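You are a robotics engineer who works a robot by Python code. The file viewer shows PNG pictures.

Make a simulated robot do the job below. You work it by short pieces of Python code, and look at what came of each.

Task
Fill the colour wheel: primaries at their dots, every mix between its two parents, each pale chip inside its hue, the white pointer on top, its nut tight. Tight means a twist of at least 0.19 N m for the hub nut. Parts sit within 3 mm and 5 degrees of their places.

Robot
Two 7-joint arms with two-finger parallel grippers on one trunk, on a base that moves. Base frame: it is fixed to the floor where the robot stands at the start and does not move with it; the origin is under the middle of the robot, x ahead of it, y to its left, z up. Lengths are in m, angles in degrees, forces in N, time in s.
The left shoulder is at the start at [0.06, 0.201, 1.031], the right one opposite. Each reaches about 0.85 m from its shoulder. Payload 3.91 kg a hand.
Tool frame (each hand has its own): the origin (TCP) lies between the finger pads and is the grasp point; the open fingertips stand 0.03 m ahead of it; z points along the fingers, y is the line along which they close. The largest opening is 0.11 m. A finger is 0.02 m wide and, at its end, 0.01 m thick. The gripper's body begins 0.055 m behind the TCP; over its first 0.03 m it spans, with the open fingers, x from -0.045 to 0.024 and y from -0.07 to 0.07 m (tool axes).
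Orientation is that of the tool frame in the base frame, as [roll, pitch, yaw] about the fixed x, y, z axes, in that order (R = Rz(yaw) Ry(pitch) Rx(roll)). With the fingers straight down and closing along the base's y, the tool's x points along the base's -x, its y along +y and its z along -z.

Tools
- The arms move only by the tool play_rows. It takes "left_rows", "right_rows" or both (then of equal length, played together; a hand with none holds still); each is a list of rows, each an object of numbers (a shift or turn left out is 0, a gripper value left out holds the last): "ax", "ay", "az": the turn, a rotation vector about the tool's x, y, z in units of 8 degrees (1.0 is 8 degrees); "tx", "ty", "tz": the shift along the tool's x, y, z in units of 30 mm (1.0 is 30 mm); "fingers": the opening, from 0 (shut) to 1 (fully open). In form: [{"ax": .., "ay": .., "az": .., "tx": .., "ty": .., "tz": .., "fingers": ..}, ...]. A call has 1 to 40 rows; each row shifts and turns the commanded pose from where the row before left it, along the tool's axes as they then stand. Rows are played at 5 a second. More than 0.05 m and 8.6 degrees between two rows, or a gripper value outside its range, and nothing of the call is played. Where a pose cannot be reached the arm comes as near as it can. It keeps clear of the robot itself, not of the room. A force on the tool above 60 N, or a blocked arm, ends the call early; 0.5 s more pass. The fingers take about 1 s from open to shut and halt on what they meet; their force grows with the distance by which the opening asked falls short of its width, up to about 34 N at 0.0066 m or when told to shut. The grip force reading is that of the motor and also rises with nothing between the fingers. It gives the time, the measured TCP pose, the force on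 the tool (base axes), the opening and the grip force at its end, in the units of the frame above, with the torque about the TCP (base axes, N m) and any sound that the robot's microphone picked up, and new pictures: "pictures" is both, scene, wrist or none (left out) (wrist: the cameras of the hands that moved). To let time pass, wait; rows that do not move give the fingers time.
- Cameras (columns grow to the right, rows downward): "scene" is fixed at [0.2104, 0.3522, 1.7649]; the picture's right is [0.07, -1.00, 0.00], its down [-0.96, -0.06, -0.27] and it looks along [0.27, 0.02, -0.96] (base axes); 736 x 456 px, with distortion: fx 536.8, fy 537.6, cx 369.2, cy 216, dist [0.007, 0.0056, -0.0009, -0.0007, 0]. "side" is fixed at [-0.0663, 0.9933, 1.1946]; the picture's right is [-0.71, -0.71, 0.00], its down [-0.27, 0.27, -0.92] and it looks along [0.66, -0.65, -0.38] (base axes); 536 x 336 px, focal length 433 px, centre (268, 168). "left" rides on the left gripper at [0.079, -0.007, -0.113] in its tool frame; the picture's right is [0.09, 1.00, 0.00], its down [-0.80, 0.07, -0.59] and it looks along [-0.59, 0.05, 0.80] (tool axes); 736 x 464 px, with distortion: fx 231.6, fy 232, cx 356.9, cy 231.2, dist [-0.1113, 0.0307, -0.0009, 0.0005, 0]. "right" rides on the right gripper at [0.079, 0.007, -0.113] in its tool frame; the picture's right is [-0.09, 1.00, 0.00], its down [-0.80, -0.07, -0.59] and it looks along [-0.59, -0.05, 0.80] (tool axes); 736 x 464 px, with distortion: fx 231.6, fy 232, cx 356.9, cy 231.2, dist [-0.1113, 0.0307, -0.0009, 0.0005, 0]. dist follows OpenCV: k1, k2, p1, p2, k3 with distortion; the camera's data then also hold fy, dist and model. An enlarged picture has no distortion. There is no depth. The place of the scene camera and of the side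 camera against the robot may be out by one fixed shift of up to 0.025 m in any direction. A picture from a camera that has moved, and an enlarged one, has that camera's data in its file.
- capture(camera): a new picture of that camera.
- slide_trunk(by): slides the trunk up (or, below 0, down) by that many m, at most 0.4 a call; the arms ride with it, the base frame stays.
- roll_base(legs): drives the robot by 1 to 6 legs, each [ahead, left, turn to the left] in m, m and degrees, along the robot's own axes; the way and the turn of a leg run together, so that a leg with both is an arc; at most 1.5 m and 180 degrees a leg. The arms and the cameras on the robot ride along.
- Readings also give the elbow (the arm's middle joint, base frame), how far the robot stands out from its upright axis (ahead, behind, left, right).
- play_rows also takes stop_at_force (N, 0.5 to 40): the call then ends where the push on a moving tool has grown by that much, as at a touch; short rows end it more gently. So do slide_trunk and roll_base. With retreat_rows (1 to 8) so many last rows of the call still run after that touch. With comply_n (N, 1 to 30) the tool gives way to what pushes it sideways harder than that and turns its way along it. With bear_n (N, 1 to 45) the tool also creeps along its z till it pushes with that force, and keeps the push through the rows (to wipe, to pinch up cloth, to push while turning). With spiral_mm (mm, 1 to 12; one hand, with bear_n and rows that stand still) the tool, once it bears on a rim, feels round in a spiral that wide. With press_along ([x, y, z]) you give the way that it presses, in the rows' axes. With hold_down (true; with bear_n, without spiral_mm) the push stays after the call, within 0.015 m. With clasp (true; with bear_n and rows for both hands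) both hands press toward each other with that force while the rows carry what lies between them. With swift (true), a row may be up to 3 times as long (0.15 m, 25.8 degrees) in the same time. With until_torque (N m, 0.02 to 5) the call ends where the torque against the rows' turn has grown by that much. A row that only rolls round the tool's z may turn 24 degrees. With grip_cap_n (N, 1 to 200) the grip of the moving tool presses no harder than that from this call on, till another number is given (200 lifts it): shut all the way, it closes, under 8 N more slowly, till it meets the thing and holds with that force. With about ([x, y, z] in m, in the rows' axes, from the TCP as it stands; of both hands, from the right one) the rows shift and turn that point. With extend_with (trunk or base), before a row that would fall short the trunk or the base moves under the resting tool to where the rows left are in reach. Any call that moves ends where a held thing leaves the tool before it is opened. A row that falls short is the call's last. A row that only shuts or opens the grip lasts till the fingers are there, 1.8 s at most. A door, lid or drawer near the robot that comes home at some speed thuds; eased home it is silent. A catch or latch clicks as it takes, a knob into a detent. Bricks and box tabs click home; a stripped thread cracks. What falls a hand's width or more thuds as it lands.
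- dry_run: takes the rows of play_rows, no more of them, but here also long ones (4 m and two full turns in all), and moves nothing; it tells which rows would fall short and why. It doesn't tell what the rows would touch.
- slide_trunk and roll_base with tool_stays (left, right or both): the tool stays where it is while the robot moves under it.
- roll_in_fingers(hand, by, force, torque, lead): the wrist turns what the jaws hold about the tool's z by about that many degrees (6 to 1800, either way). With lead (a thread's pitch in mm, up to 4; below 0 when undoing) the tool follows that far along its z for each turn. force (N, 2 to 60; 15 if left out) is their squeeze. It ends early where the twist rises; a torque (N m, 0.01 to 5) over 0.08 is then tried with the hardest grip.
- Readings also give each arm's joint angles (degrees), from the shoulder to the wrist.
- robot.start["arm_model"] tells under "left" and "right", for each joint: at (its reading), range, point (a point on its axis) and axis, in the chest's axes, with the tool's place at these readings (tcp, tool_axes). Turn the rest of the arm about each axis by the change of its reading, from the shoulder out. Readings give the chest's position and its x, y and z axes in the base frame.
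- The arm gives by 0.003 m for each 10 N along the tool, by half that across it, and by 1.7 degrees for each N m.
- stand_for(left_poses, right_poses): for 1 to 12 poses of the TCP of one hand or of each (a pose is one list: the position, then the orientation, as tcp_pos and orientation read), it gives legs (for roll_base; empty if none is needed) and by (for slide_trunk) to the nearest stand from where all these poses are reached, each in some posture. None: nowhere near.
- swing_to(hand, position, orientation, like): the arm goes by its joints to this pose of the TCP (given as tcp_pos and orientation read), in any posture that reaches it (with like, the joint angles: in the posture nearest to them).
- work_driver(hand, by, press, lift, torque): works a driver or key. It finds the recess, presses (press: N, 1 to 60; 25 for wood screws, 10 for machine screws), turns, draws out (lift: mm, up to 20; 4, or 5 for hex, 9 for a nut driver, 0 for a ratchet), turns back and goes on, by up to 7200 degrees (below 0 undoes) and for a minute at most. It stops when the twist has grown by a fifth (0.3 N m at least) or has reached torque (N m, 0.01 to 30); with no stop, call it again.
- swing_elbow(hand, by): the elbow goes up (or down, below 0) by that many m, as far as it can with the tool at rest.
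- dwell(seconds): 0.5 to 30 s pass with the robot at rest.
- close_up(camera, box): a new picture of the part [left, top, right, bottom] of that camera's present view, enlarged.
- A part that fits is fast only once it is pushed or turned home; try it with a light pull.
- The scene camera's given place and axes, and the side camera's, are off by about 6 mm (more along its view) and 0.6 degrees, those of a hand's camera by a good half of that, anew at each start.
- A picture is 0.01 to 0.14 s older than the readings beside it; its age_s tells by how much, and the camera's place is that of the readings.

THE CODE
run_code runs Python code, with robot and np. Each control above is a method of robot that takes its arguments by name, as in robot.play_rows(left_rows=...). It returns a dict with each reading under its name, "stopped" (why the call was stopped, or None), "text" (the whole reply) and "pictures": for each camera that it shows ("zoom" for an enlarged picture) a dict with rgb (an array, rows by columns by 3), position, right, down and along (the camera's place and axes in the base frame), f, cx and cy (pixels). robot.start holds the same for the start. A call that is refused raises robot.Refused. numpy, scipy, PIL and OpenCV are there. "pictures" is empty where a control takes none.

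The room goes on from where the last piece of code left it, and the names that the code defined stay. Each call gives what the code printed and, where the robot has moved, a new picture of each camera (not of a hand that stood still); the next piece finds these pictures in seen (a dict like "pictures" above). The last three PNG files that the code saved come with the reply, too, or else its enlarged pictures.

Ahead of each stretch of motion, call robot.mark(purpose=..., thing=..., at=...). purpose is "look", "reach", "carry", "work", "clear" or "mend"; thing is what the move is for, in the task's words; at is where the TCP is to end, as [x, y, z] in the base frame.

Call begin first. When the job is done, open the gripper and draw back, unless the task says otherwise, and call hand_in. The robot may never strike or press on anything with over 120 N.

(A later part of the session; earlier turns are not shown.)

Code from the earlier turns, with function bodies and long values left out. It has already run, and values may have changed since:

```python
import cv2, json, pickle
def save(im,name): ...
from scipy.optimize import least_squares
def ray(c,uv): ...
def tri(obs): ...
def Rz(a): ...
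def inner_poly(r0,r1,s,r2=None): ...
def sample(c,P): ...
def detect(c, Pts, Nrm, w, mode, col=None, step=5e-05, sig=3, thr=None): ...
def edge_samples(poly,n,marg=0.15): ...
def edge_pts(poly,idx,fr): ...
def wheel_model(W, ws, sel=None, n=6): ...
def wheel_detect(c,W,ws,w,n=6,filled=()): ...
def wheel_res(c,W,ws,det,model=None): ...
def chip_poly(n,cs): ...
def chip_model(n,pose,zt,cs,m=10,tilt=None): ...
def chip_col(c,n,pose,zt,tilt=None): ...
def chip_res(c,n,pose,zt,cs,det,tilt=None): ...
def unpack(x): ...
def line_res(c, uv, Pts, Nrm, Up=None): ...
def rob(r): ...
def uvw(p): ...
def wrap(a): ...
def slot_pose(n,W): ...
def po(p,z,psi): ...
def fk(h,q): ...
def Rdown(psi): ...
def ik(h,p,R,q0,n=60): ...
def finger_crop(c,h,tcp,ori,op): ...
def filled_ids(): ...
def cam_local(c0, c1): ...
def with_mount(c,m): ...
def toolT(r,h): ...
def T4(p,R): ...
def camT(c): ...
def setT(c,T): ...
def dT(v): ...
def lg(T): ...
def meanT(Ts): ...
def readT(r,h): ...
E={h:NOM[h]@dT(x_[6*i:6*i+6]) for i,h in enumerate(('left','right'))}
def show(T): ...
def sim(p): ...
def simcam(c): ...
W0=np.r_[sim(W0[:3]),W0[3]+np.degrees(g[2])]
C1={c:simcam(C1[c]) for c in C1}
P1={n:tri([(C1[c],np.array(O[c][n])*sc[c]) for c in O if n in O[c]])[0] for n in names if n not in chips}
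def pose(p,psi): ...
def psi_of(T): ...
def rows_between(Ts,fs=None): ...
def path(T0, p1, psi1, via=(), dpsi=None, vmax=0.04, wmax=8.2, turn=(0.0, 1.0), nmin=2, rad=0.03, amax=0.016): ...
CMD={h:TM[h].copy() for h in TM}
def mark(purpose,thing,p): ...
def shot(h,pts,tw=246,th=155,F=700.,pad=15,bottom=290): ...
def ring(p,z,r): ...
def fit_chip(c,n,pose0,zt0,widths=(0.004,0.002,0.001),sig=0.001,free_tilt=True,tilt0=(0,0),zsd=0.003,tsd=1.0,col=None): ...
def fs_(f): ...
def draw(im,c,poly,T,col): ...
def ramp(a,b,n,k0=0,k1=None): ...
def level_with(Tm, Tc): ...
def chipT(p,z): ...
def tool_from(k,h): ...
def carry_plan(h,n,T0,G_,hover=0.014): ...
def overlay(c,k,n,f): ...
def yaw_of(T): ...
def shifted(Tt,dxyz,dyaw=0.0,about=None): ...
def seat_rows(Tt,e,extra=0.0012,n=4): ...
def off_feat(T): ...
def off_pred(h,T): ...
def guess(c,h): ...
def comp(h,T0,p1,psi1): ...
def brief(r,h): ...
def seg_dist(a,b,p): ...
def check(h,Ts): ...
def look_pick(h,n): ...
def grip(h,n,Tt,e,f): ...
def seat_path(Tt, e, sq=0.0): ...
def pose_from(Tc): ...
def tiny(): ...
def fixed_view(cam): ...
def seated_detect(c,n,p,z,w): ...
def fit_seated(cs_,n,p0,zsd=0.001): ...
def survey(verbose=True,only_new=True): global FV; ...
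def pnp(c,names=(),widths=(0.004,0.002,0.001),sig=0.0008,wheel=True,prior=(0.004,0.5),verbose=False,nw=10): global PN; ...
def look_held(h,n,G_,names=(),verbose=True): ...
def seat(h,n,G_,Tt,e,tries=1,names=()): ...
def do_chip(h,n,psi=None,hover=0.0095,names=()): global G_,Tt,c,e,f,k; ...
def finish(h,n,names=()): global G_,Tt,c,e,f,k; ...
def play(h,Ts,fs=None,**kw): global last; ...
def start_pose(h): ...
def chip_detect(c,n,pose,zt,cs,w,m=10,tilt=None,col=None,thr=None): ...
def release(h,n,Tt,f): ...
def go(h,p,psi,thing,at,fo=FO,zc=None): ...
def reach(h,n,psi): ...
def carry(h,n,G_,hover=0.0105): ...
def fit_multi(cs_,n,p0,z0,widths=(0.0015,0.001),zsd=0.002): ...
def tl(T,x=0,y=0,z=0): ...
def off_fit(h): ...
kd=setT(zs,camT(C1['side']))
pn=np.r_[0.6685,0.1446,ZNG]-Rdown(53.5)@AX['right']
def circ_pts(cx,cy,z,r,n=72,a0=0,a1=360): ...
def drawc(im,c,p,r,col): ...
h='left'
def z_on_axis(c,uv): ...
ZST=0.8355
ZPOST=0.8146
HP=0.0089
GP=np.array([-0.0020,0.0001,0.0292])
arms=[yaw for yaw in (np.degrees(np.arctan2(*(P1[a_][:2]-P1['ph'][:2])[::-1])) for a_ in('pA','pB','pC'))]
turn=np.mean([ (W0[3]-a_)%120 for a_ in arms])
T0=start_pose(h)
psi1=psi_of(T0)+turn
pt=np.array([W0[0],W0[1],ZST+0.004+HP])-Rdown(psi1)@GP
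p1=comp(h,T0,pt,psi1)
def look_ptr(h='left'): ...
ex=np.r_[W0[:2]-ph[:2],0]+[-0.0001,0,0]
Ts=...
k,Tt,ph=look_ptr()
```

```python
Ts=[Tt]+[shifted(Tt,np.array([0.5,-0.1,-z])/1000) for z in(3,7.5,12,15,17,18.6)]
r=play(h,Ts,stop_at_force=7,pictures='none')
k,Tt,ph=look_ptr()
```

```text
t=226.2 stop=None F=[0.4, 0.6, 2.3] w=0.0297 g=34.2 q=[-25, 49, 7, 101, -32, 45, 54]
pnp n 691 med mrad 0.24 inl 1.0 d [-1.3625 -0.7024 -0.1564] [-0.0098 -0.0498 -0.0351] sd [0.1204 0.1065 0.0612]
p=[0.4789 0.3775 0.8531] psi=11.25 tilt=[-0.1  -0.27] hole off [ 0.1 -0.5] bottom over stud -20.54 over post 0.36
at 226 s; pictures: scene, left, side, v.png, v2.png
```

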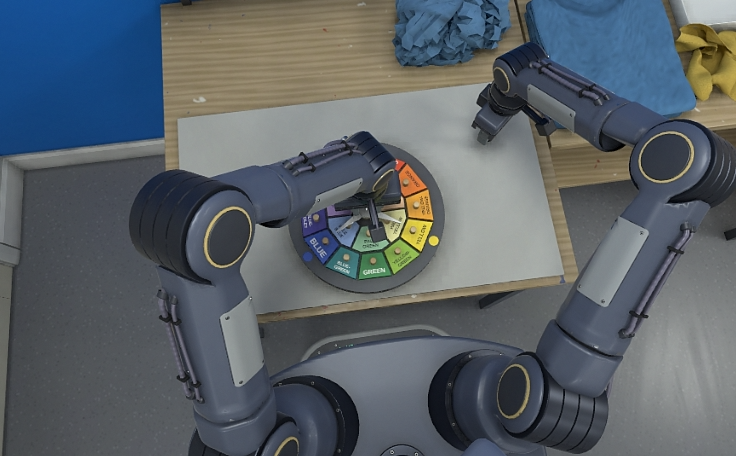

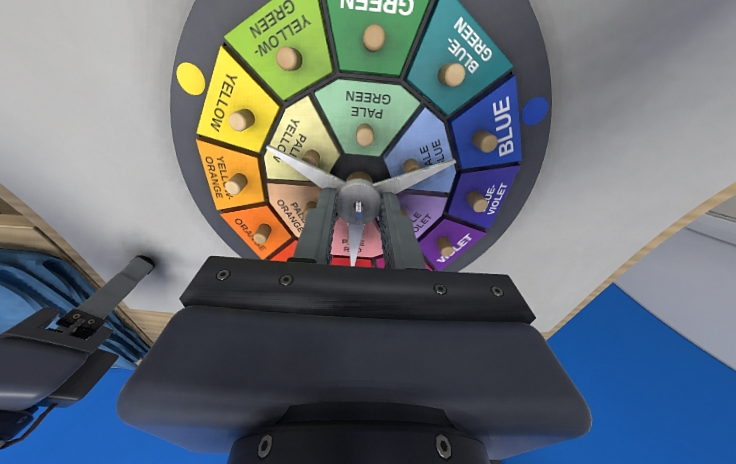

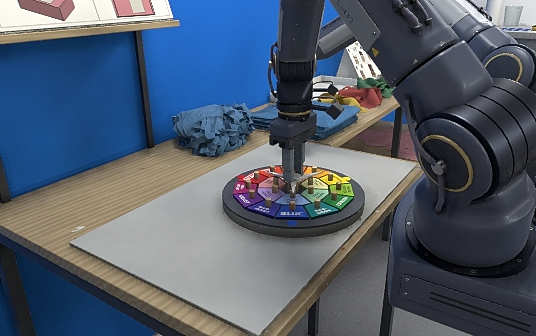

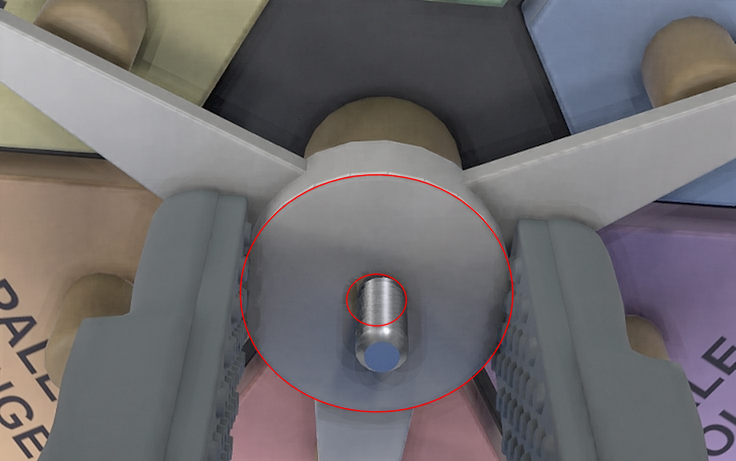

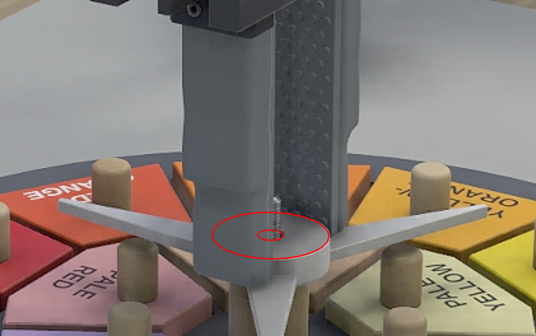

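```python
h='left'; CMD[h]=Tt.copy(); T0=start_pose(h); pe=np.array([0.46,0.68,0.96])
Ts=path(shifted(T0,[0,0,0.0008]),pe,psi_of(T0),via=[[*T0[:2,3],0.93]],rad=0.035); Ts=[T0]+Ts
check(h,Ts); mark('clear','white pointer',pe)
r=play(h,Ts,[0.044/0.11]*4+ramp(0.4,1.0,len(Ts)-5),pictures='none')
h='right'
c=shot('right',ring(W0,W0[2],0.14)); k,cov=pnp(guess(c,'right'),prior=(0.002,0.15),verbose=True); Tt=tool_from(k,'right'); print(show(Tt))
z=robot.close_up(camera='right',box=[296,156,418,233])['pictures']['zoom']; kz=setT(z,camT(k))
def nut_poly(a=8.5,R=0.013): return R*np.c_[np.cos(np.radians(a+30*np.arange(12))),np.sin(np.radians(a+30*np.arange(12)))]
im=(255*(z['rgb']/255.)**0.55).astype(np.uint8)
for zz_,col in((0.7775,(255,0,0)),(0.7642,(255,255,0))): draw(im,kz,nut_poly(),T4([0.6685,0.1446,zz_],np.eye(3)),col)
save(im,'v.png')
zs=robot.close_up(camera='side',box=[270,130,330,168])['pictures']['zoom']; kd=setT(zs,camT(C1['side'])); im=(255*(zs['rgb']/255.)**0.6).astype(np.uint8)
for zz_,col in((0.7775,(255,0,0)),(0.7642,(255,255,0))): draw(im,kd,nut_poly(),T4([0.6685,0.1446,zz_],np.eye(3)),col)
save(im,'v2.png')
print(Tt[:3,:3].T@(np.array([0.6685,0.1446,0.7775])-Tt[:3,3])*1000)
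```

```text
t=229.6 stop=None F=[-0.5, 0.2, -0.4] w=0.1097 g=0.1 q=[8, 23, 3, 97, -24, 61, 6]
pnp n 146 med mrad 0.11 inl 1.0 d [-0.2856 -0.3993 -0.8875] [-0.1108 -0.0934 -0.0098] sd [0.5505 0.666  0.6179]
p=[0.669  0.1427 0.8162] psi=53.15 tilt=[-0.01 -0.26]
[-1.3551  1.6489 38.6639]
at 230 s; pictures: scene, left, side, v.png, v2.png
```

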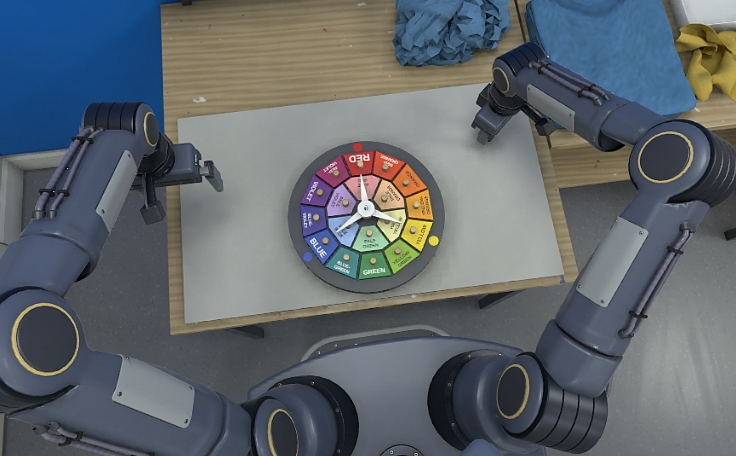

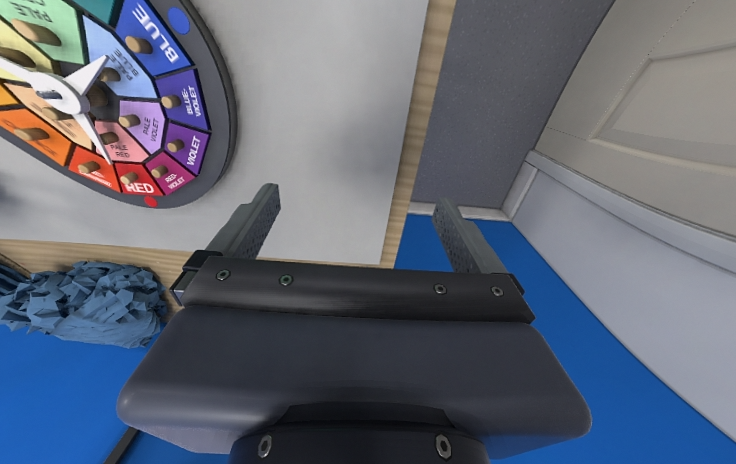

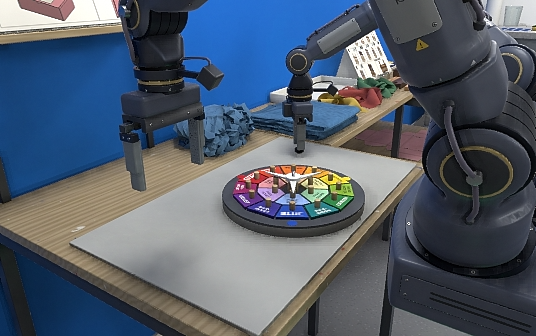

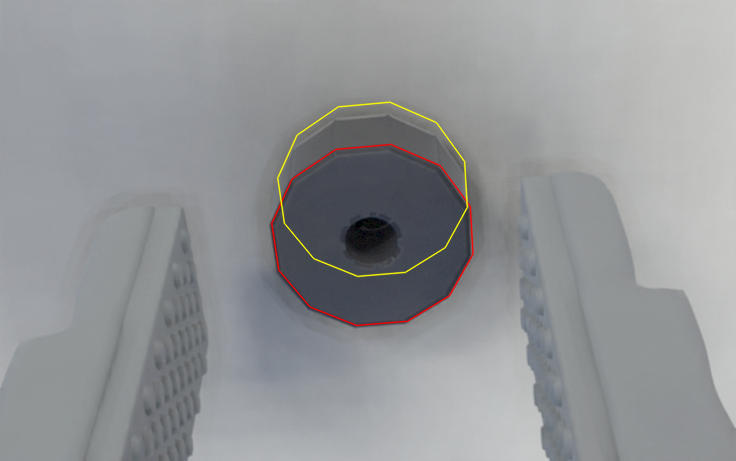

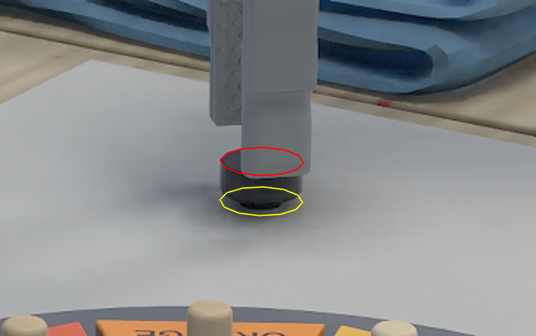

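```python
h='right'
mark('reach','hub nut',pn)
T1=shifted(tl(Tt,0.7,1.8,14.8),[0,0,0],0.3)
Ts=[Tt,tl(Tt,0.45,1.2,5),shifted(tl(Tt,0.7,1.8,11),[0,0,0],0.3),T1]
r=play(h,Ts,[0.038/0.11,0.036/0.11,0.034/0.11],pictures='none')
def nut_fit(kz,p0,a0=8.5,zsd=0.001):
    # silhouette of the far and side top edges, dark on light
    x0=np.r_[p0,np.radians(a0)]; x=x0.copy(); poly=nut_poly(0); idx,fr=edge_samples(poly,30,0.2)
    def mdl(x):
        p,nn=edge_pts(poly,idx,fr); R=Rz(np.degrees(x[3])); return np.c_[p,np.zeros(len(p))]@R.T+x[:3],np.c_[nn,np.zeros(len(p))]@R.T
    for w in(0.002,0.0008):
        Pp,Nn=mdl(x); v=np.array(kz['position'])-Pp; hid=(v*Nn).sum(1)<0
        uv,ok,tt=detect(kz,Pp,Nn,w,'dark',thr=12); ok&=hid
        g=lambda x:line_res(kz,uv[ok],mdl(x)[0][ok],mdl(x)[1][ok])
        so=least_squares(lambda x:np.r_[0.5*rob(g(x)/(0.001*w/0.0008)),(x-x0)/[0.003,0.003,zsd,0.1]],x,x_scale=0.001); x=so.x
    print('nut fit n',ok.sum(),'med',round(np.median(np.abs(g(x)))*1000,2))
    return x
c=shot('right',ring(W0,W0[2],0.14)); k,cov=pnp(guess(c,'right'),prior=(0.002,0.15),verbose=True); Tt=tool_from(k,'right'); print(show(Tt))
z=robot.close_up(camera='right',box=[296,156,418,233])['pictures']['zoom']; kz=setT(z,camT(k))
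x=nut_fit(kz,[0.6685,0.1446,0.7775],zsd=0.0003); print(x[:3],np.degrees(x[3]),Tt[:3,:3].T@(x[:3]-Tt[:3,3])*1000)
im=(255*(z['rgb']/255.)**0.55).astype(np.uint8); draw(im,kz,nut_poly(0),T4(x[:3],Rz(np.degrees(x[3]))),(255,0,0)); save(im,'v.png')
```

```text
t=231.4 stop=None F=[-0.4, -0.7, 0.3] w=0.034 g=0.1 q=[22, 54, 22, 80, -47, 56, -20]
pnp n 107 med mrad 0.11 inl 1.0 d [ 0.3798  0.4317 -0.6348] [-0.0793 -0.0746  0.0657] sd [0.6672 0.8397 0.6979]
p=[0.669  0.1426 0.8017] psi=53.64 tilt=[-0.17 -0.35]
nut fit n 35 med 0.21
[0.669  0.1444 0.7776] 8.327334941488525 [-1.6519  1.1004 24.1178]
at 231 s; pictures: scene, right, side, v.png
```

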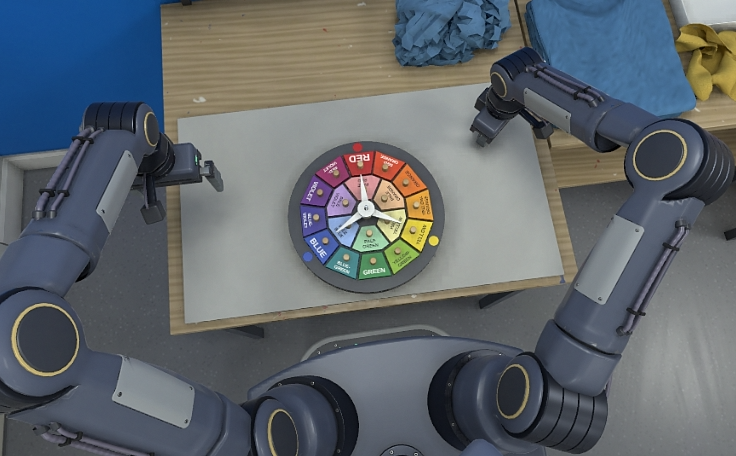

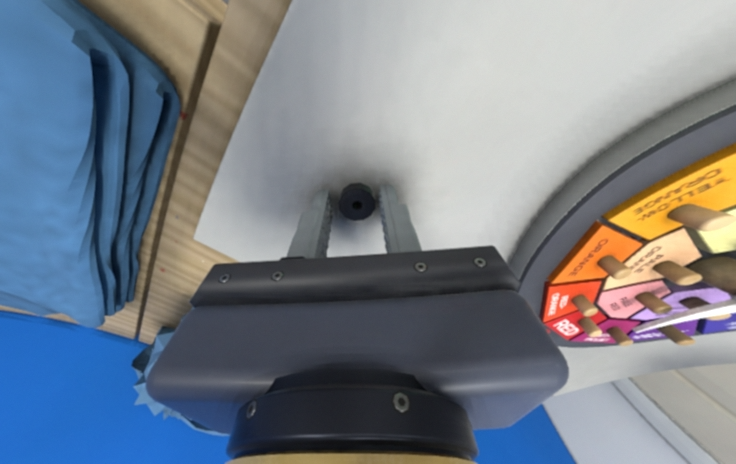

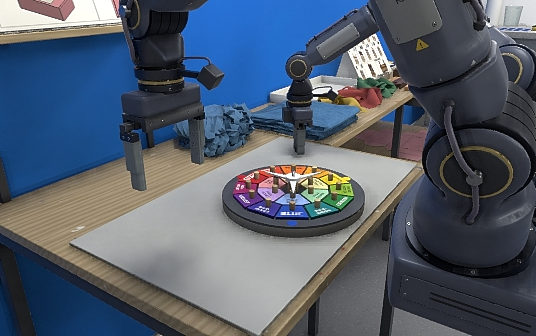

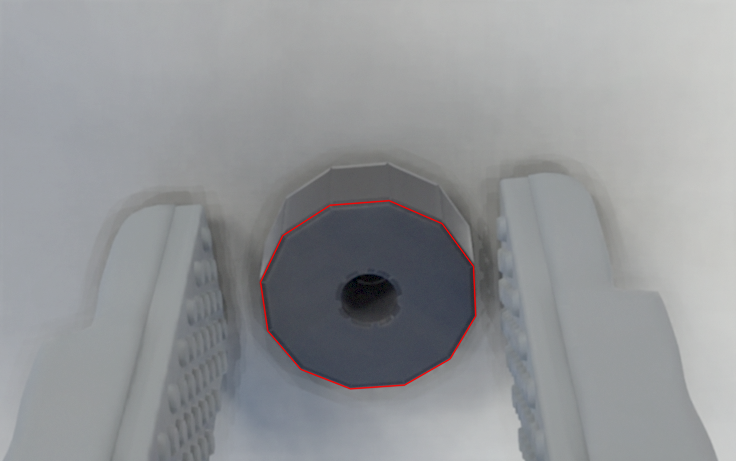

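```python
T1=tl(Tt,0.45,1.1,0.2)
r=play(h,[Tt,T1,T1],[0.032/0.11,0.0],pictures='none')
z=robot.close_up(camera='right',box=[296,156,418,233])['pictures']['zoom']; kz=setT(z,T1@E[h])
x=nut_fit(kz,[0.6690,0.1444,0.7776],zsd=0.0002); GN=T1[:3,:3].T@(x[:3]-T1[:3,3]); print('nut in hand',GN*1000,np.degrees(x[3])-psi_of(T1))
HN=0.0137
T0=start_pose(h); psi1=160.0
pt=np.array([W0[0],W0[1],ZST+0.005+HN])-Rdown(psi1)@GN; p1=comp(h,T0,pt,psi1)
Ts=path(T0,p1,psi1,via=[[*T0[:2,3],pt[2]],[*p1[:2],pt[2]+0.018]],turn=(0.08,0.9),rad=0.025,vmax=0.034)
check(h,Ts); mark('carry','hub nut',pt-[0,0,0.007])
r=play(h,Ts,pictures='none'); CMD[h]=pose(pt,psi1)
def look_nut(h='right',side=True):
    c=shot(h,ring(W0,W0[2],0.15)); k,cov=pnp(guess(c,h),prior=(0.003,0.25),verbose=True); Tt=tool_from(k,h)
    pn_=(Tt@np.r_[GN,1])[:3]; print(show(Tt),'nut off',((pn_[:2]-W0[:2])*1000).round(2),'bottom over stud',round((pn_[2]-HN-ZST)*1000,2),'over pointer',round((pn_[2]-HN-ZPOST-HP)*1000,2))
    z=robot.close_up(camera=h,box=[296,156,418,233])['pictures']['zoom']; kz=setT(z,camT(k))
    im=(255*(z['rgb']/255.)**0.55).astype(np.uint8); drawc(im,kz,pn_,0.013,(255,0,0)); save(im,'v.png')
    zs=robot.close_up(camera='side',box=[270,155,318,185])['pictures']['zoom']; kd=setT(zs,camT(C1['side']))
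    im=(255*(zs['rgb']/255.)**0.6).astype(np.uint8); drawc(im,kd,pn_,0.013,(255,0,0)); save(im,'v2.png')
    return k,Tt,pn_
k,Tt,pn_=look_nut()
```

```text
t=232.3 stop=None F=[0.9, 0.4, 1.0] w=0.0237 g=33.4 q=[22, 54, 22, 80, -48, 56, -20]
nut fit n 35 med 0.31
nut in hand [-3.7138 -0.3329 23.8723] -45.26578796482187
  t=236.0 stop=None F=[0.0, 0.2, -1.1] w=0.0237 g=33.7 q=[1, 54, 43, 102, -59, 64, -74]
pnp n 762 med mrad 0.25 inl 1.0 d [ 0.7104 -0.9642  0.3398] [0.0514 0.0216 0.0328] sd [0.1662 0.1516 0.0778]
p=[0.4803 0.3779 0.8776] psi=159.70 tilt=[0.09 0.12] nut off [-3.73  1.17] bottom over stud 4.51 over pointer 16.51
at 236 s; pictures: scene, right, side, v.png, v2.png
```

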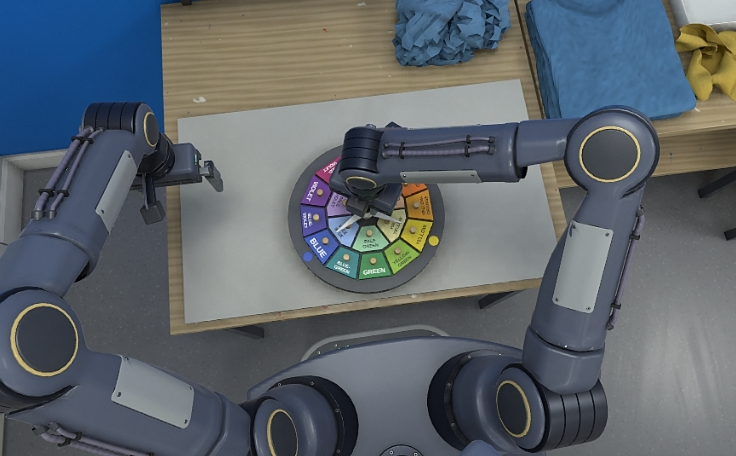

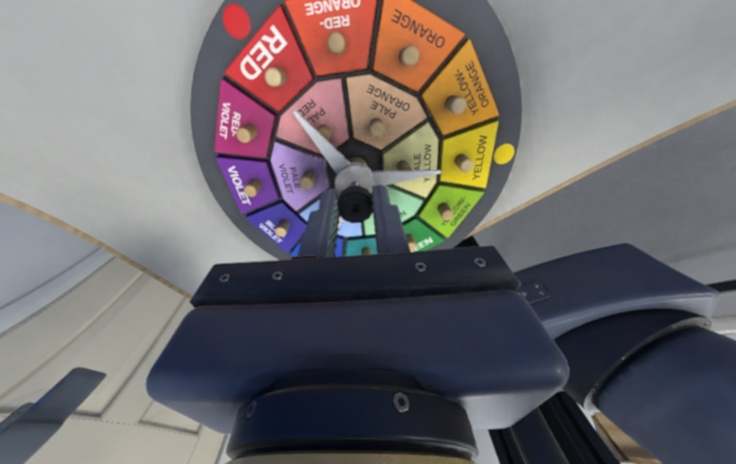

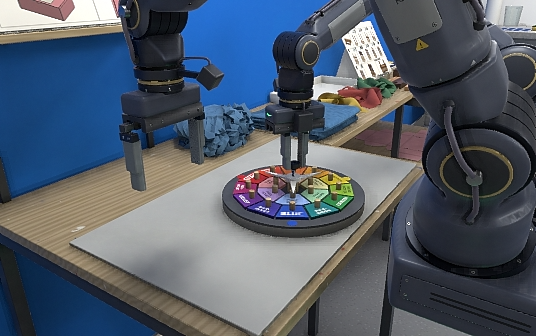

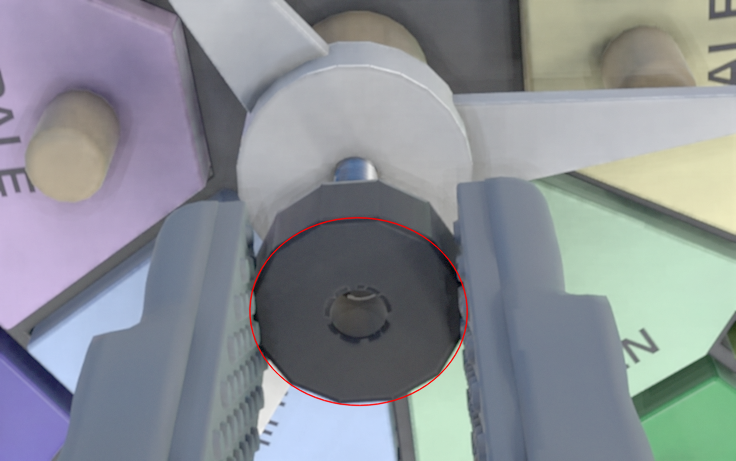

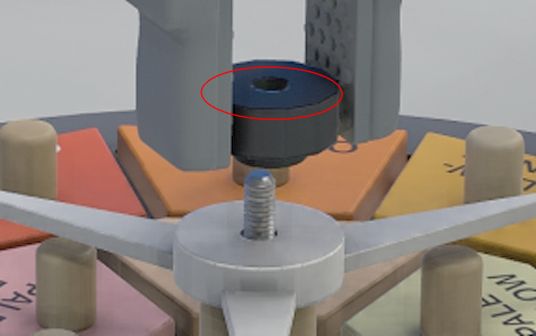

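```python
z=robot.close_up(camera='right',box=[296,156,418,233])['pictures']['zoom']; kz=setT(z,camT(k))
zs=robot.close_up(camera='side',box=[270,155,318,185])['pictures']['zoom']; kd=setT(zs,camT(C1['side']))
p,res_=tri([(kz,(358.5,314.5)),(kd,(267.5,84))]); print(p,np.array(res_)*1000,(p[:2]-W0[:2])*1000)
x=nut_fit(kz,p,a0=psi_of(Tt)-45.3,zsd=0.0002); print((x[:2]-W0[:2])*1000,x[2])
GN=Tt[:3,:3].T@(0.5*(p+x[:3])-Tt[:3,3]); print('nut in hand',GN*1000)
pn_=(Tt@np.r_[GN,1])[:3]; print('off',(pn_[:2]-W0[:2])*1000,'bottom over stud',(pn_[2]-HN-ZST)*1000)
im=cv2.resize((255*(zs['rgb']/255.)**0.55).astype(np.uint8),None,fx=2,fy=2,interpolation=cv2.INTER_CUBIC); k2=dict(kd); k2.update(f=kd['f']*2,cx=kd['cx']*2+0.5,cy=kd['cy']*2+0.5)
drawc(im,k2,pn_,0.013,(255,0,0)); drawc(im,k2,pn_-[0,0,HN],0.0065,(255,255,0)); drawc(im,k2,[W0[0],W0[1],ZST],0.002,(0,255,0)); drawc(im,k2,[W0[0],W0[1],ZPOST+HP],0.016,(0,255,0)); save(im,'v.png')
```

```text
[0.4779 0.3792 0.8551] [0.1983 0.1983] [-2.7517  0.8399]
nut fit n 35 med 0.21
[-2.9186  0.7865] 0.8550455409179629
nut in hand [-2.7465 -0.3092 22.5367]
off [-2.8352  0.8132] bottom over stud 5.8501401444293055
at 236 s; pictures: v.png
```

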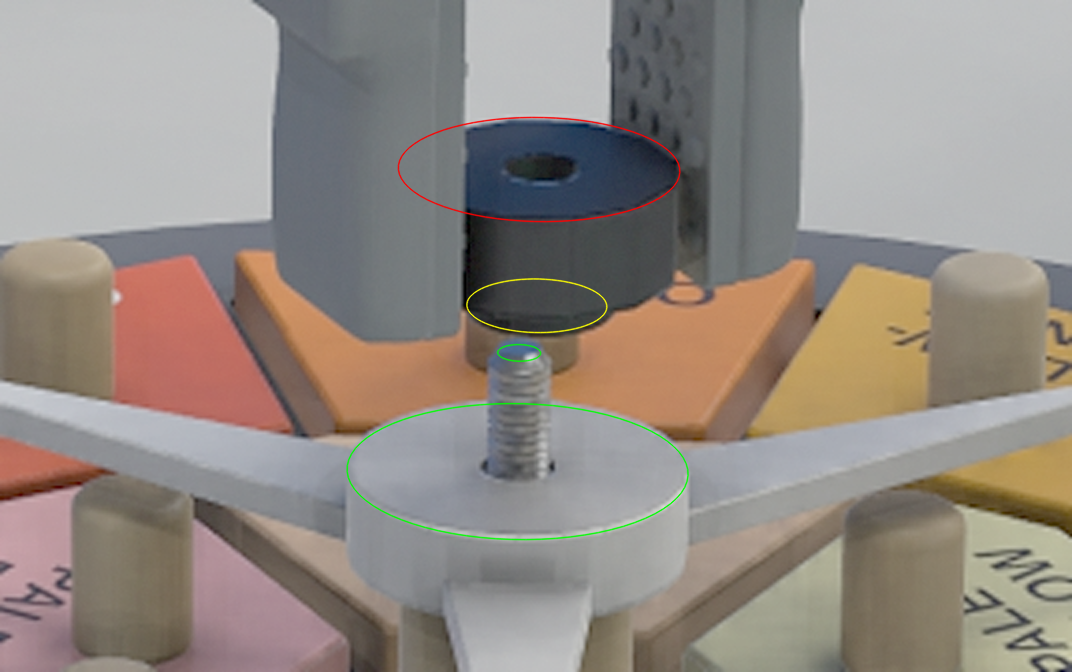

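```python
ex=np.r_[W0[:2]-pn_[:2],0]*0.9
r=play(h,[Tt,shifted(Tt,0.6*ex+[0,0,-0.002]),shifted(Tt,ex+[0,0,-0.0046])],pictures='none')
k,Tt,pn_=look_nut()
```

```text
t=236.7 stop=None F=[-0.1, 1.0, -1.3] w=0.0237 g=33.6 q=[1, 54, 43, 102, -59, 64, -75]
pnp n 744 med mrad 0.27 inl 1.0 d [ 0.5045  1.3454 -0.018 ] [0.0354 0.0638 0.0404] sd [0.1691 0.1453 0.0778]
p=[0.4843 0.3784 0.8733] psi=159.77 tilt=[0.02 0.  ] nut off [1.18 1.26] bottom over stud 1.61 over pointer 13.61
at 237 s; pictures: scene, right, side, v.png, v2.png
```

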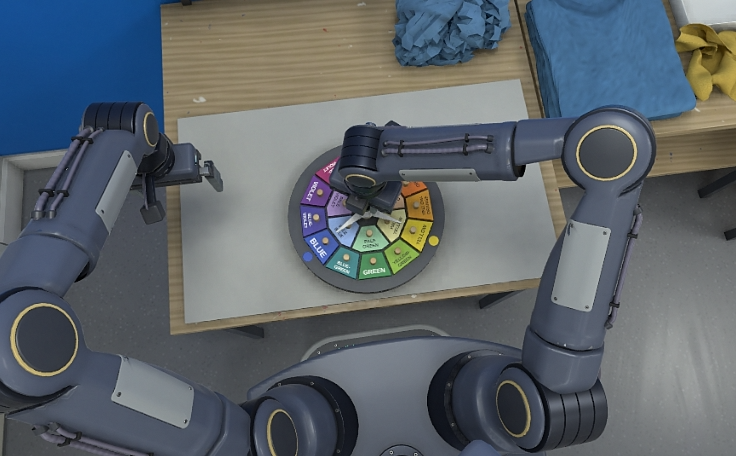

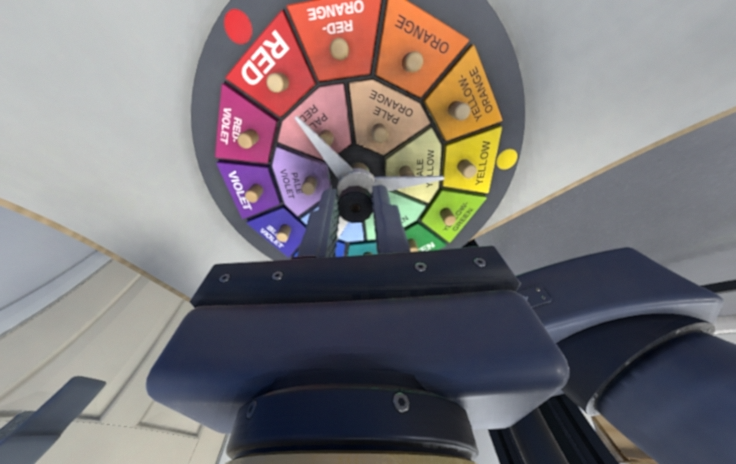

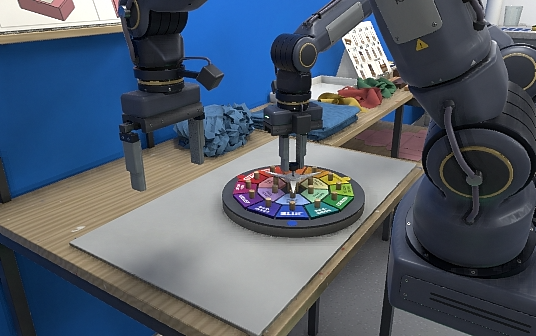

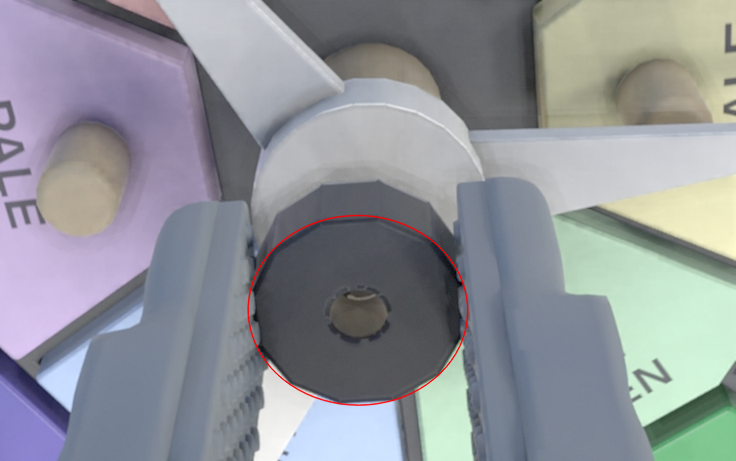

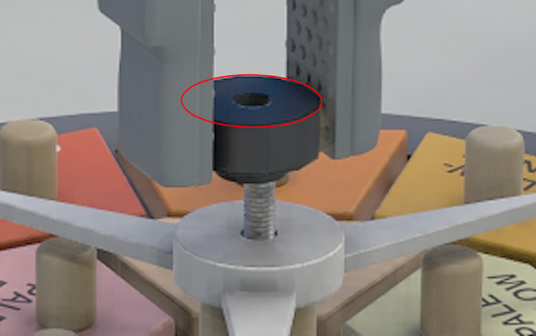

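```python
ex=np.r_[W0[:2]-pn_[:2],0]*0.9
r=play(h,[Tt,shifted(Tt,0.55*ex+[0,0,-0.0003]),shifted(Tt,ex+[0,0,-0.0008]),shifted(Tt,ex+[0,0,-0.0020]),shifted(Tt,ex+[0,0,-0.0032])],stop_at_force=5,pictures='none')
k,Tt,pn_=look_nut()
```

```text
t=237.8 stop=None F=[-0.4, -0.2, -0.4] w=0.0237 g=33.5 q=[1, 55, 42, 102, -60, 64, -75]
pnp n 746 med mrad 0.25 inl 1.0 d [0.3667 0.8466 0.2894] [-0.0606  0.0412  0.0711] sd [0.1632 0.1406 0.0761]
p=[0.4838 0.3771 0.8701] psi=159.79 tilt=[ 0.02 -0.01] nut off [0.71 0.01] bottom over stud -1.68 over pointer 10.32
at 238 s; pictures: scene, right, side, v.png, v2.png
```

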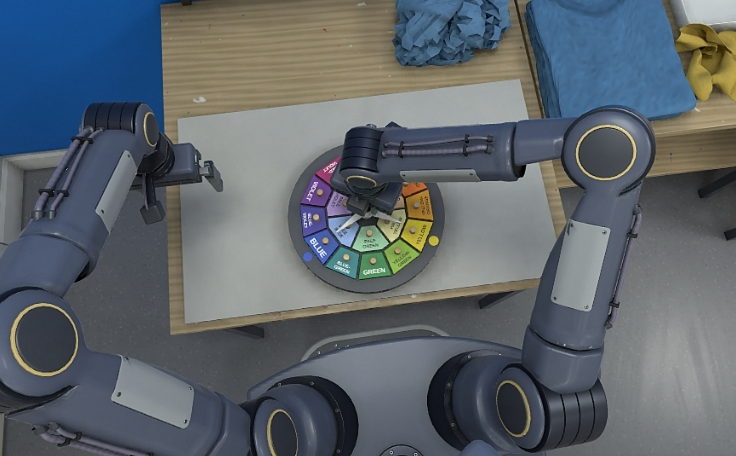

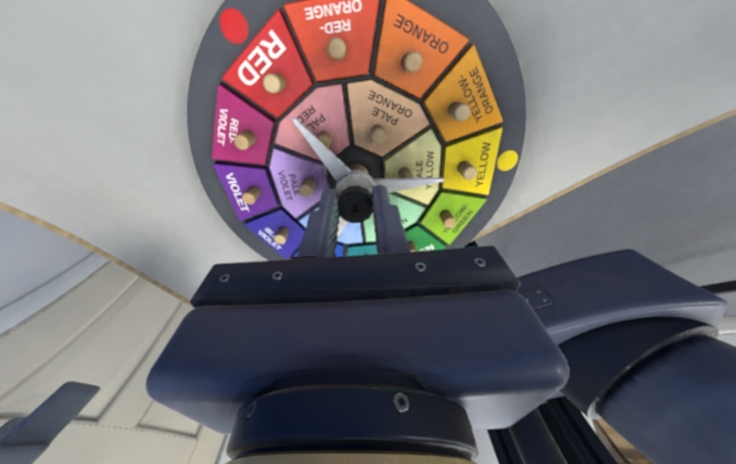

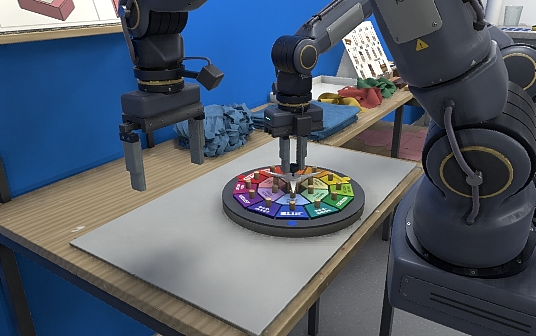

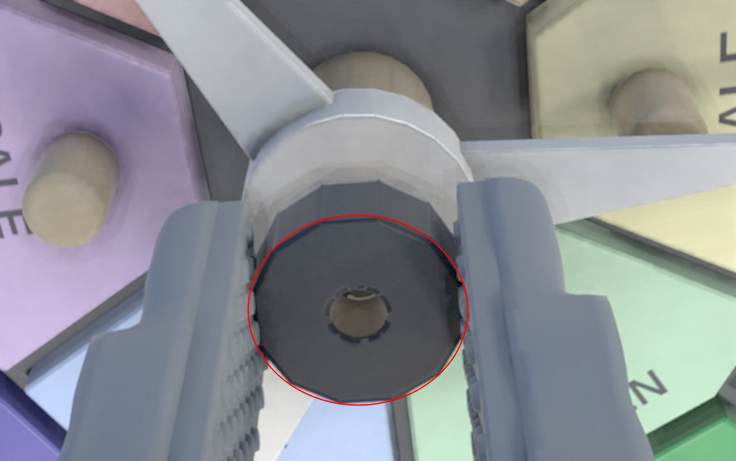

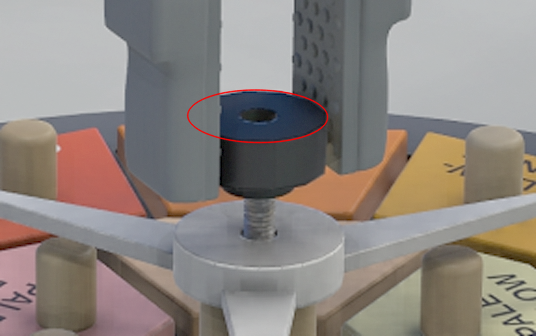

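```python
Ts=[Tt]+[shifted(Tt,np.array([-0.8,0.1,-z])/1000) for z in(0.7,1.8,2.9,4.0,5.1,6.2,7.3)]
r=play(h,Ts,stop_at_force=4,pictures='none'); print(r['right_moment'])
k,Tt,pn_=look_nut()
```

```text
t=239.7 stop=touch in row 7  F=[1.7, 1.5, -1.0] w=0.0236 g=33.6 q=[1, 55, 42, 102, -60, 63, -74]
[0.05, -0.01, -0.01]
pnp n 734 med mrad 0.27 inl 1.0 d [ 1.6991  0.3784 -0.0353] [-0.005  -0.0028  0.1218] sd [0.154  0.1319 0.0729]
p=[0.4831 0.3772 0.8646] psi=159.75 tilt=[0.09 0.13] nut off [0.04 0.1 ] bottom over stud -7.12 over pointer 4.88
at 240 s; pictures: scene, right, side, v.png, v2.png
```

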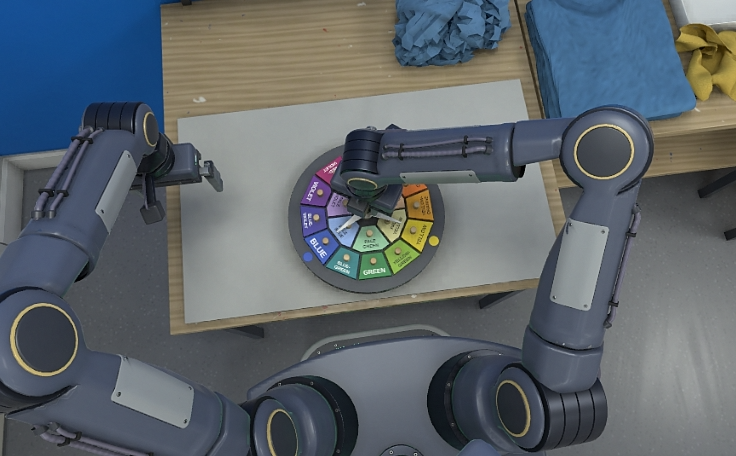

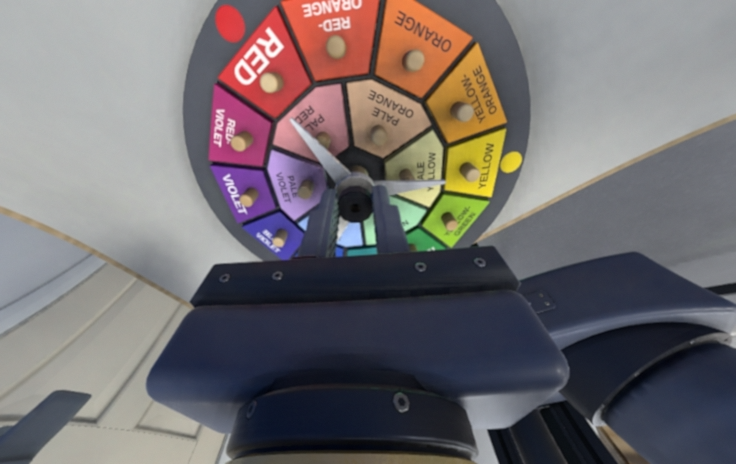

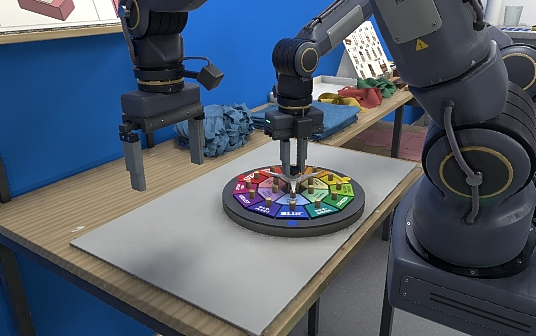

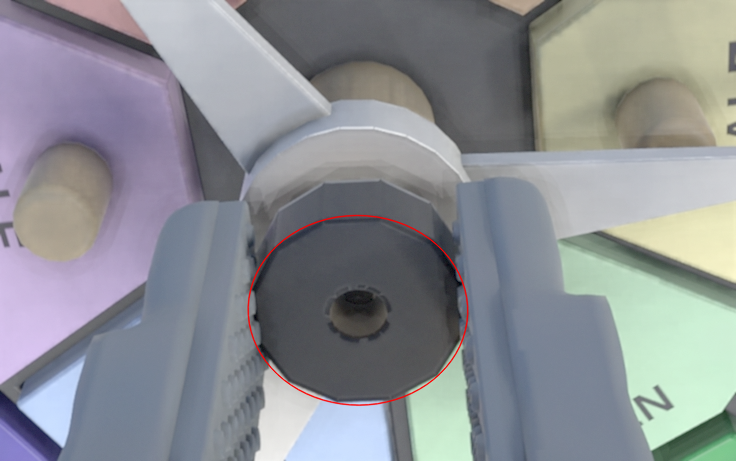

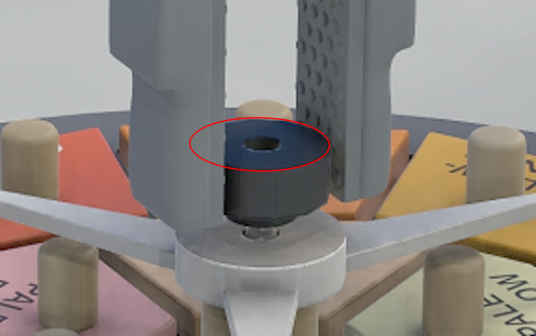

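```python
mark('work','hub nut',[W0[0],W0[1],0.8597])
def turn_rows(deg,step=20):
    n_=int(np.ceil(abs(deg)/step)); return [dict(az=deg/n_/8) for _ in range(n_)]
r=robot.play_rows(right_rows=turn_rows(180),bear_n=4,until_torque=0.15,pictures='none'); last=r; brief(r,'right'); print(r['right_moment'],r['right_orientation'])
k,Tt,pn_=look_nut()
```

```text
t=242.2 stop=None F=[-2.3, 1.6, 2.0] w=0.0229 g=33.8 q=[-27, 46, 3, 102, -28, 45, 83]
[0.26, 0.0, 0.04] [179.8, -0.1, 159.8]
pnp n 715 med mrad 0.32 inl 1.0 d [-0.4141 -0.5301 -0.4446] [0.0598 0.002  0.1048] sd [0.1512 0.134  0.0749]
p=[0.4785 0.3794 0.8641] psi=-20.26 tilt=[-0.05  0.11] nut off [ 0.31 -0.12] bottom over stud -7.63 over pointer 4.37
at 242 s; pictures: scene, right, side, v.png, v2.png
```

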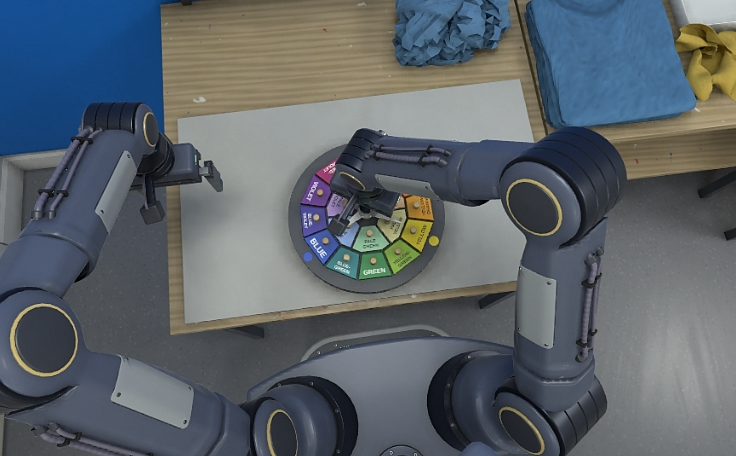

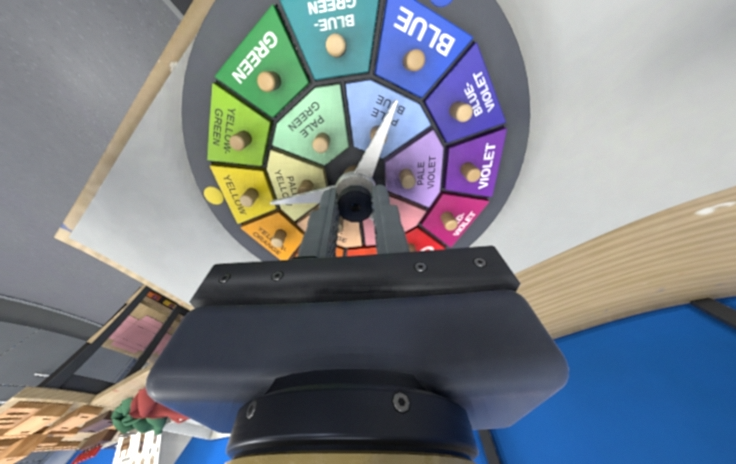

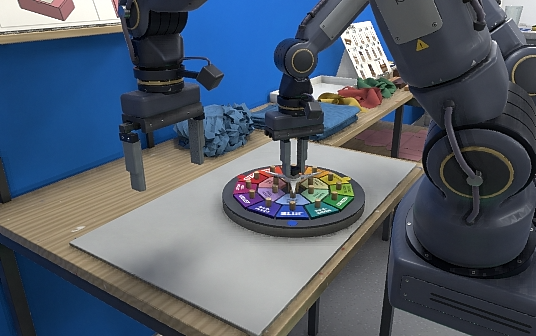

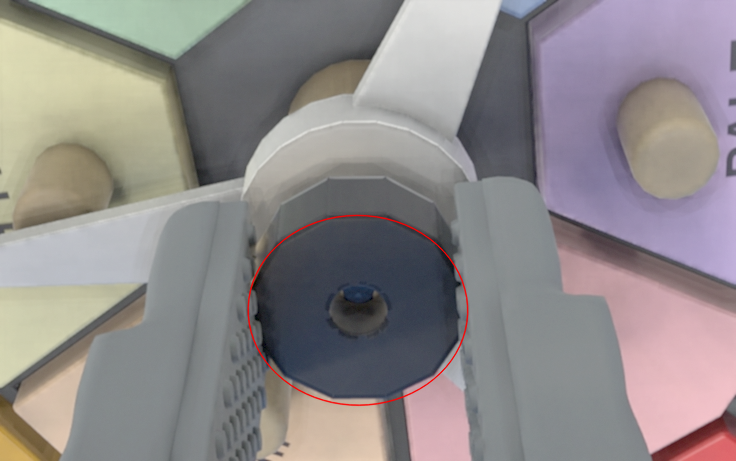

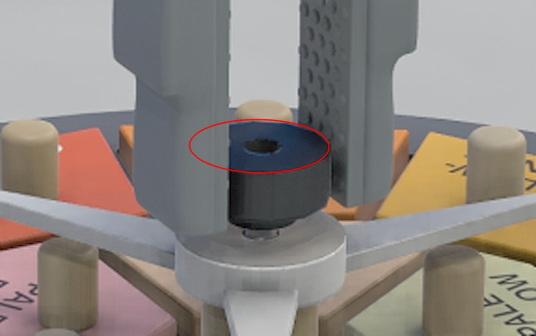

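```python
r=robot.roll_in_fingers(hand='right',by=1800,force=15,torque=0.27,lead=1.0); last=r
print('\n'.join(l for l in r['text'].split('\n') if not l.startswith('left')))
k,Tt,pn_=look_nut()
```

```text
clock: 301.9
right_tcp_pos: [0.4783, 0.3783, 0.8611]
right_orientation: [-179.6, 0.1, 19.0]
right_contact_force: [0.9, 1.0, 0.9]
right_mean force: [0.4, 0.21, -0.34]
right_moment: [-0.01, 0.0, 0.01]
right_gripper_width: 0.0376
right_grip_force: 0.1
right_joint angles: [-66.1, 62.9, -54.8, 102.4, 40.5, 49.3, 169.7]
right_elbow: [0.2428, 0.339, 1.2698]
trunk travel left (down, up): [-0.476, 0.114]
robot x, y, heading: [0.0643, 0.296, 12.1]
stands out: [0.522, 0.287, 0.39, 0.295]
chest position: [0.0679, 0.297, 1.032]
chest axes: [[0.9775, 0.2108, -0.0018], [-0.2108, 0.9775, -0.0011], [0.0015, 0.0015, 1.0]]
fingers rolled: 1040.0
strokes: 7
pnp n 668 med mrad 0.33 inl 1.0 d [-0.5096  1.4048 -0.6336] [-0.0847  0.117   0.1268] sd [0.1764 0.1385 0.0743]
p=[0.4826 0.3786 0.8611] psi=-161.05 tilt=[-0.21  0.28] nut off [-0.88 -0.2 ] bottom over stud -10.58 over pointer 1.42
at 302 s; pictures: scene, right, side, v.png, v2.png
```

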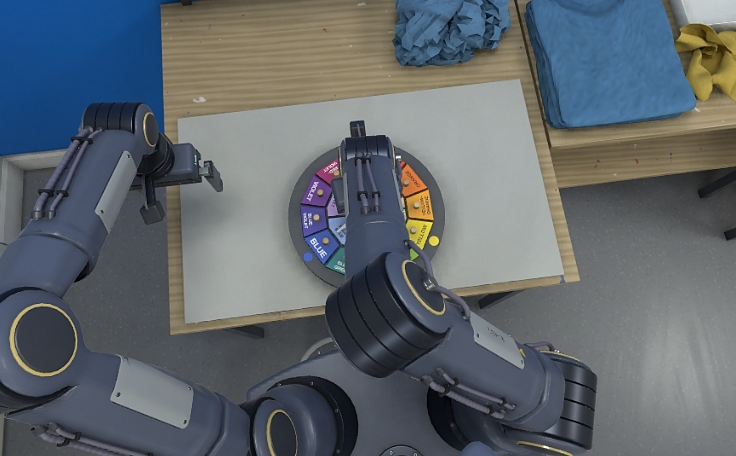

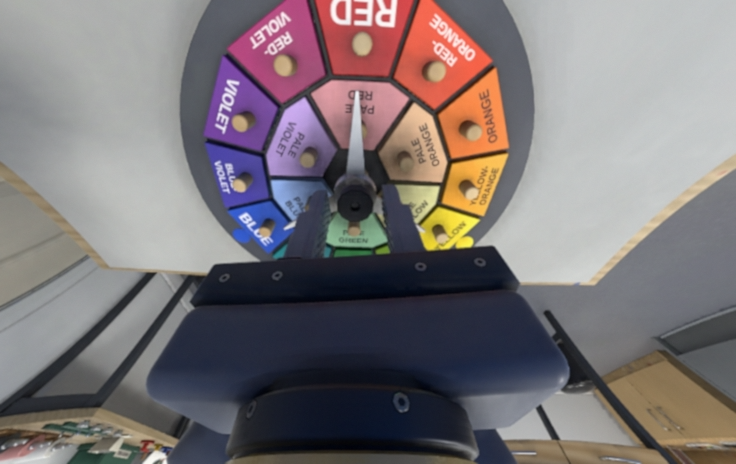

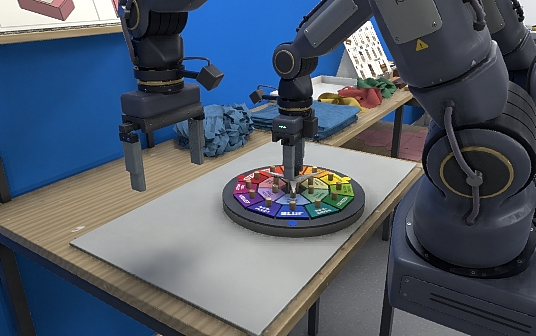

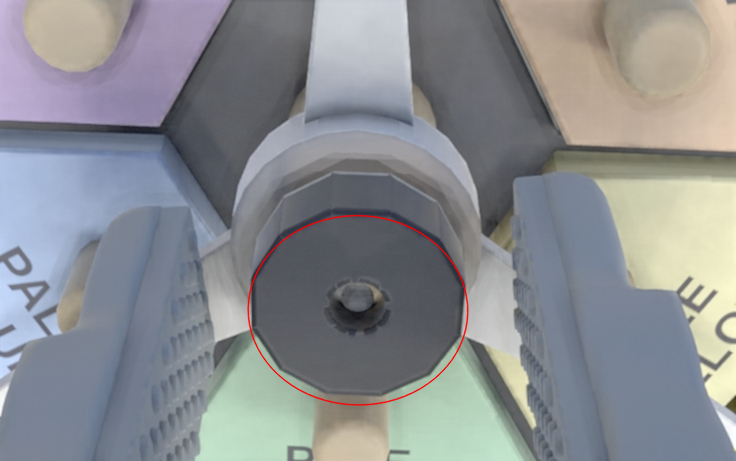

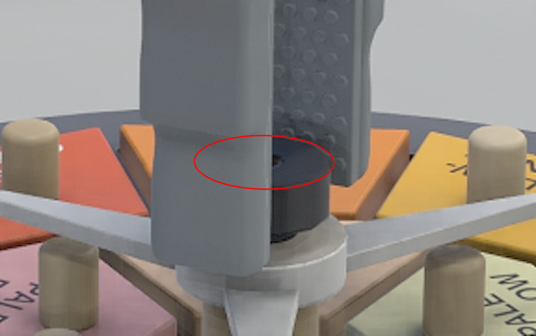

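```python
print(r['stopped'])
r=robot.roll_in_fingers(hand='right',by=900,force=15,torque=0.27,lead=1.0); last=r
print(r['stopped']); print('\n'.join(l for l in r['text'].split('\n') if not l.startswith(('left','chest','trunk','robot','stands'))))
k,Tt,pn_=look_nut()
```

```text
None
the twist at the wrist rose to the torque asked for
clock: 334.5
right_tcp_pos: [0.478, 0.3788, 0.8617]
right_orientation: [179.9, -1.0, -171.8]
right_contact_force: [-0.1, -0.2, 0.3]
right_mean force: [-0.04, 0.04, -0.29]
right_moment: [0.0, 0.0, 0.0]
right_gripper_width: 0.0371
right_grip_force: 0.1
right_joint angles: [-39.8, 47.7, -15.3, 101.8, -8.6, 42.4, 39.3]
right_elbow: [0.3373, 0.2251, 1.2977]
fingers rolled: 246.0
strokes: 4
stopped: the twist at the wrist rose to the torque asked for
pnp n 657 med mrad 0.25 inl 1.0 d [ 0.1984  1.1506 -0.6058] [-0.1097 -0.0649 -0.0835] sd [0.1562 0.1366 0.0697]
p=[0.4782 0.3783 0.8615] psi=8.19 tilt=[-0.96 -0.18] nut off [-0.08 -0.1 ] bottom over stud -10.32 over pointer 1.68
at 335 s; pictures: scene, right, side, v.png, v2.png
```

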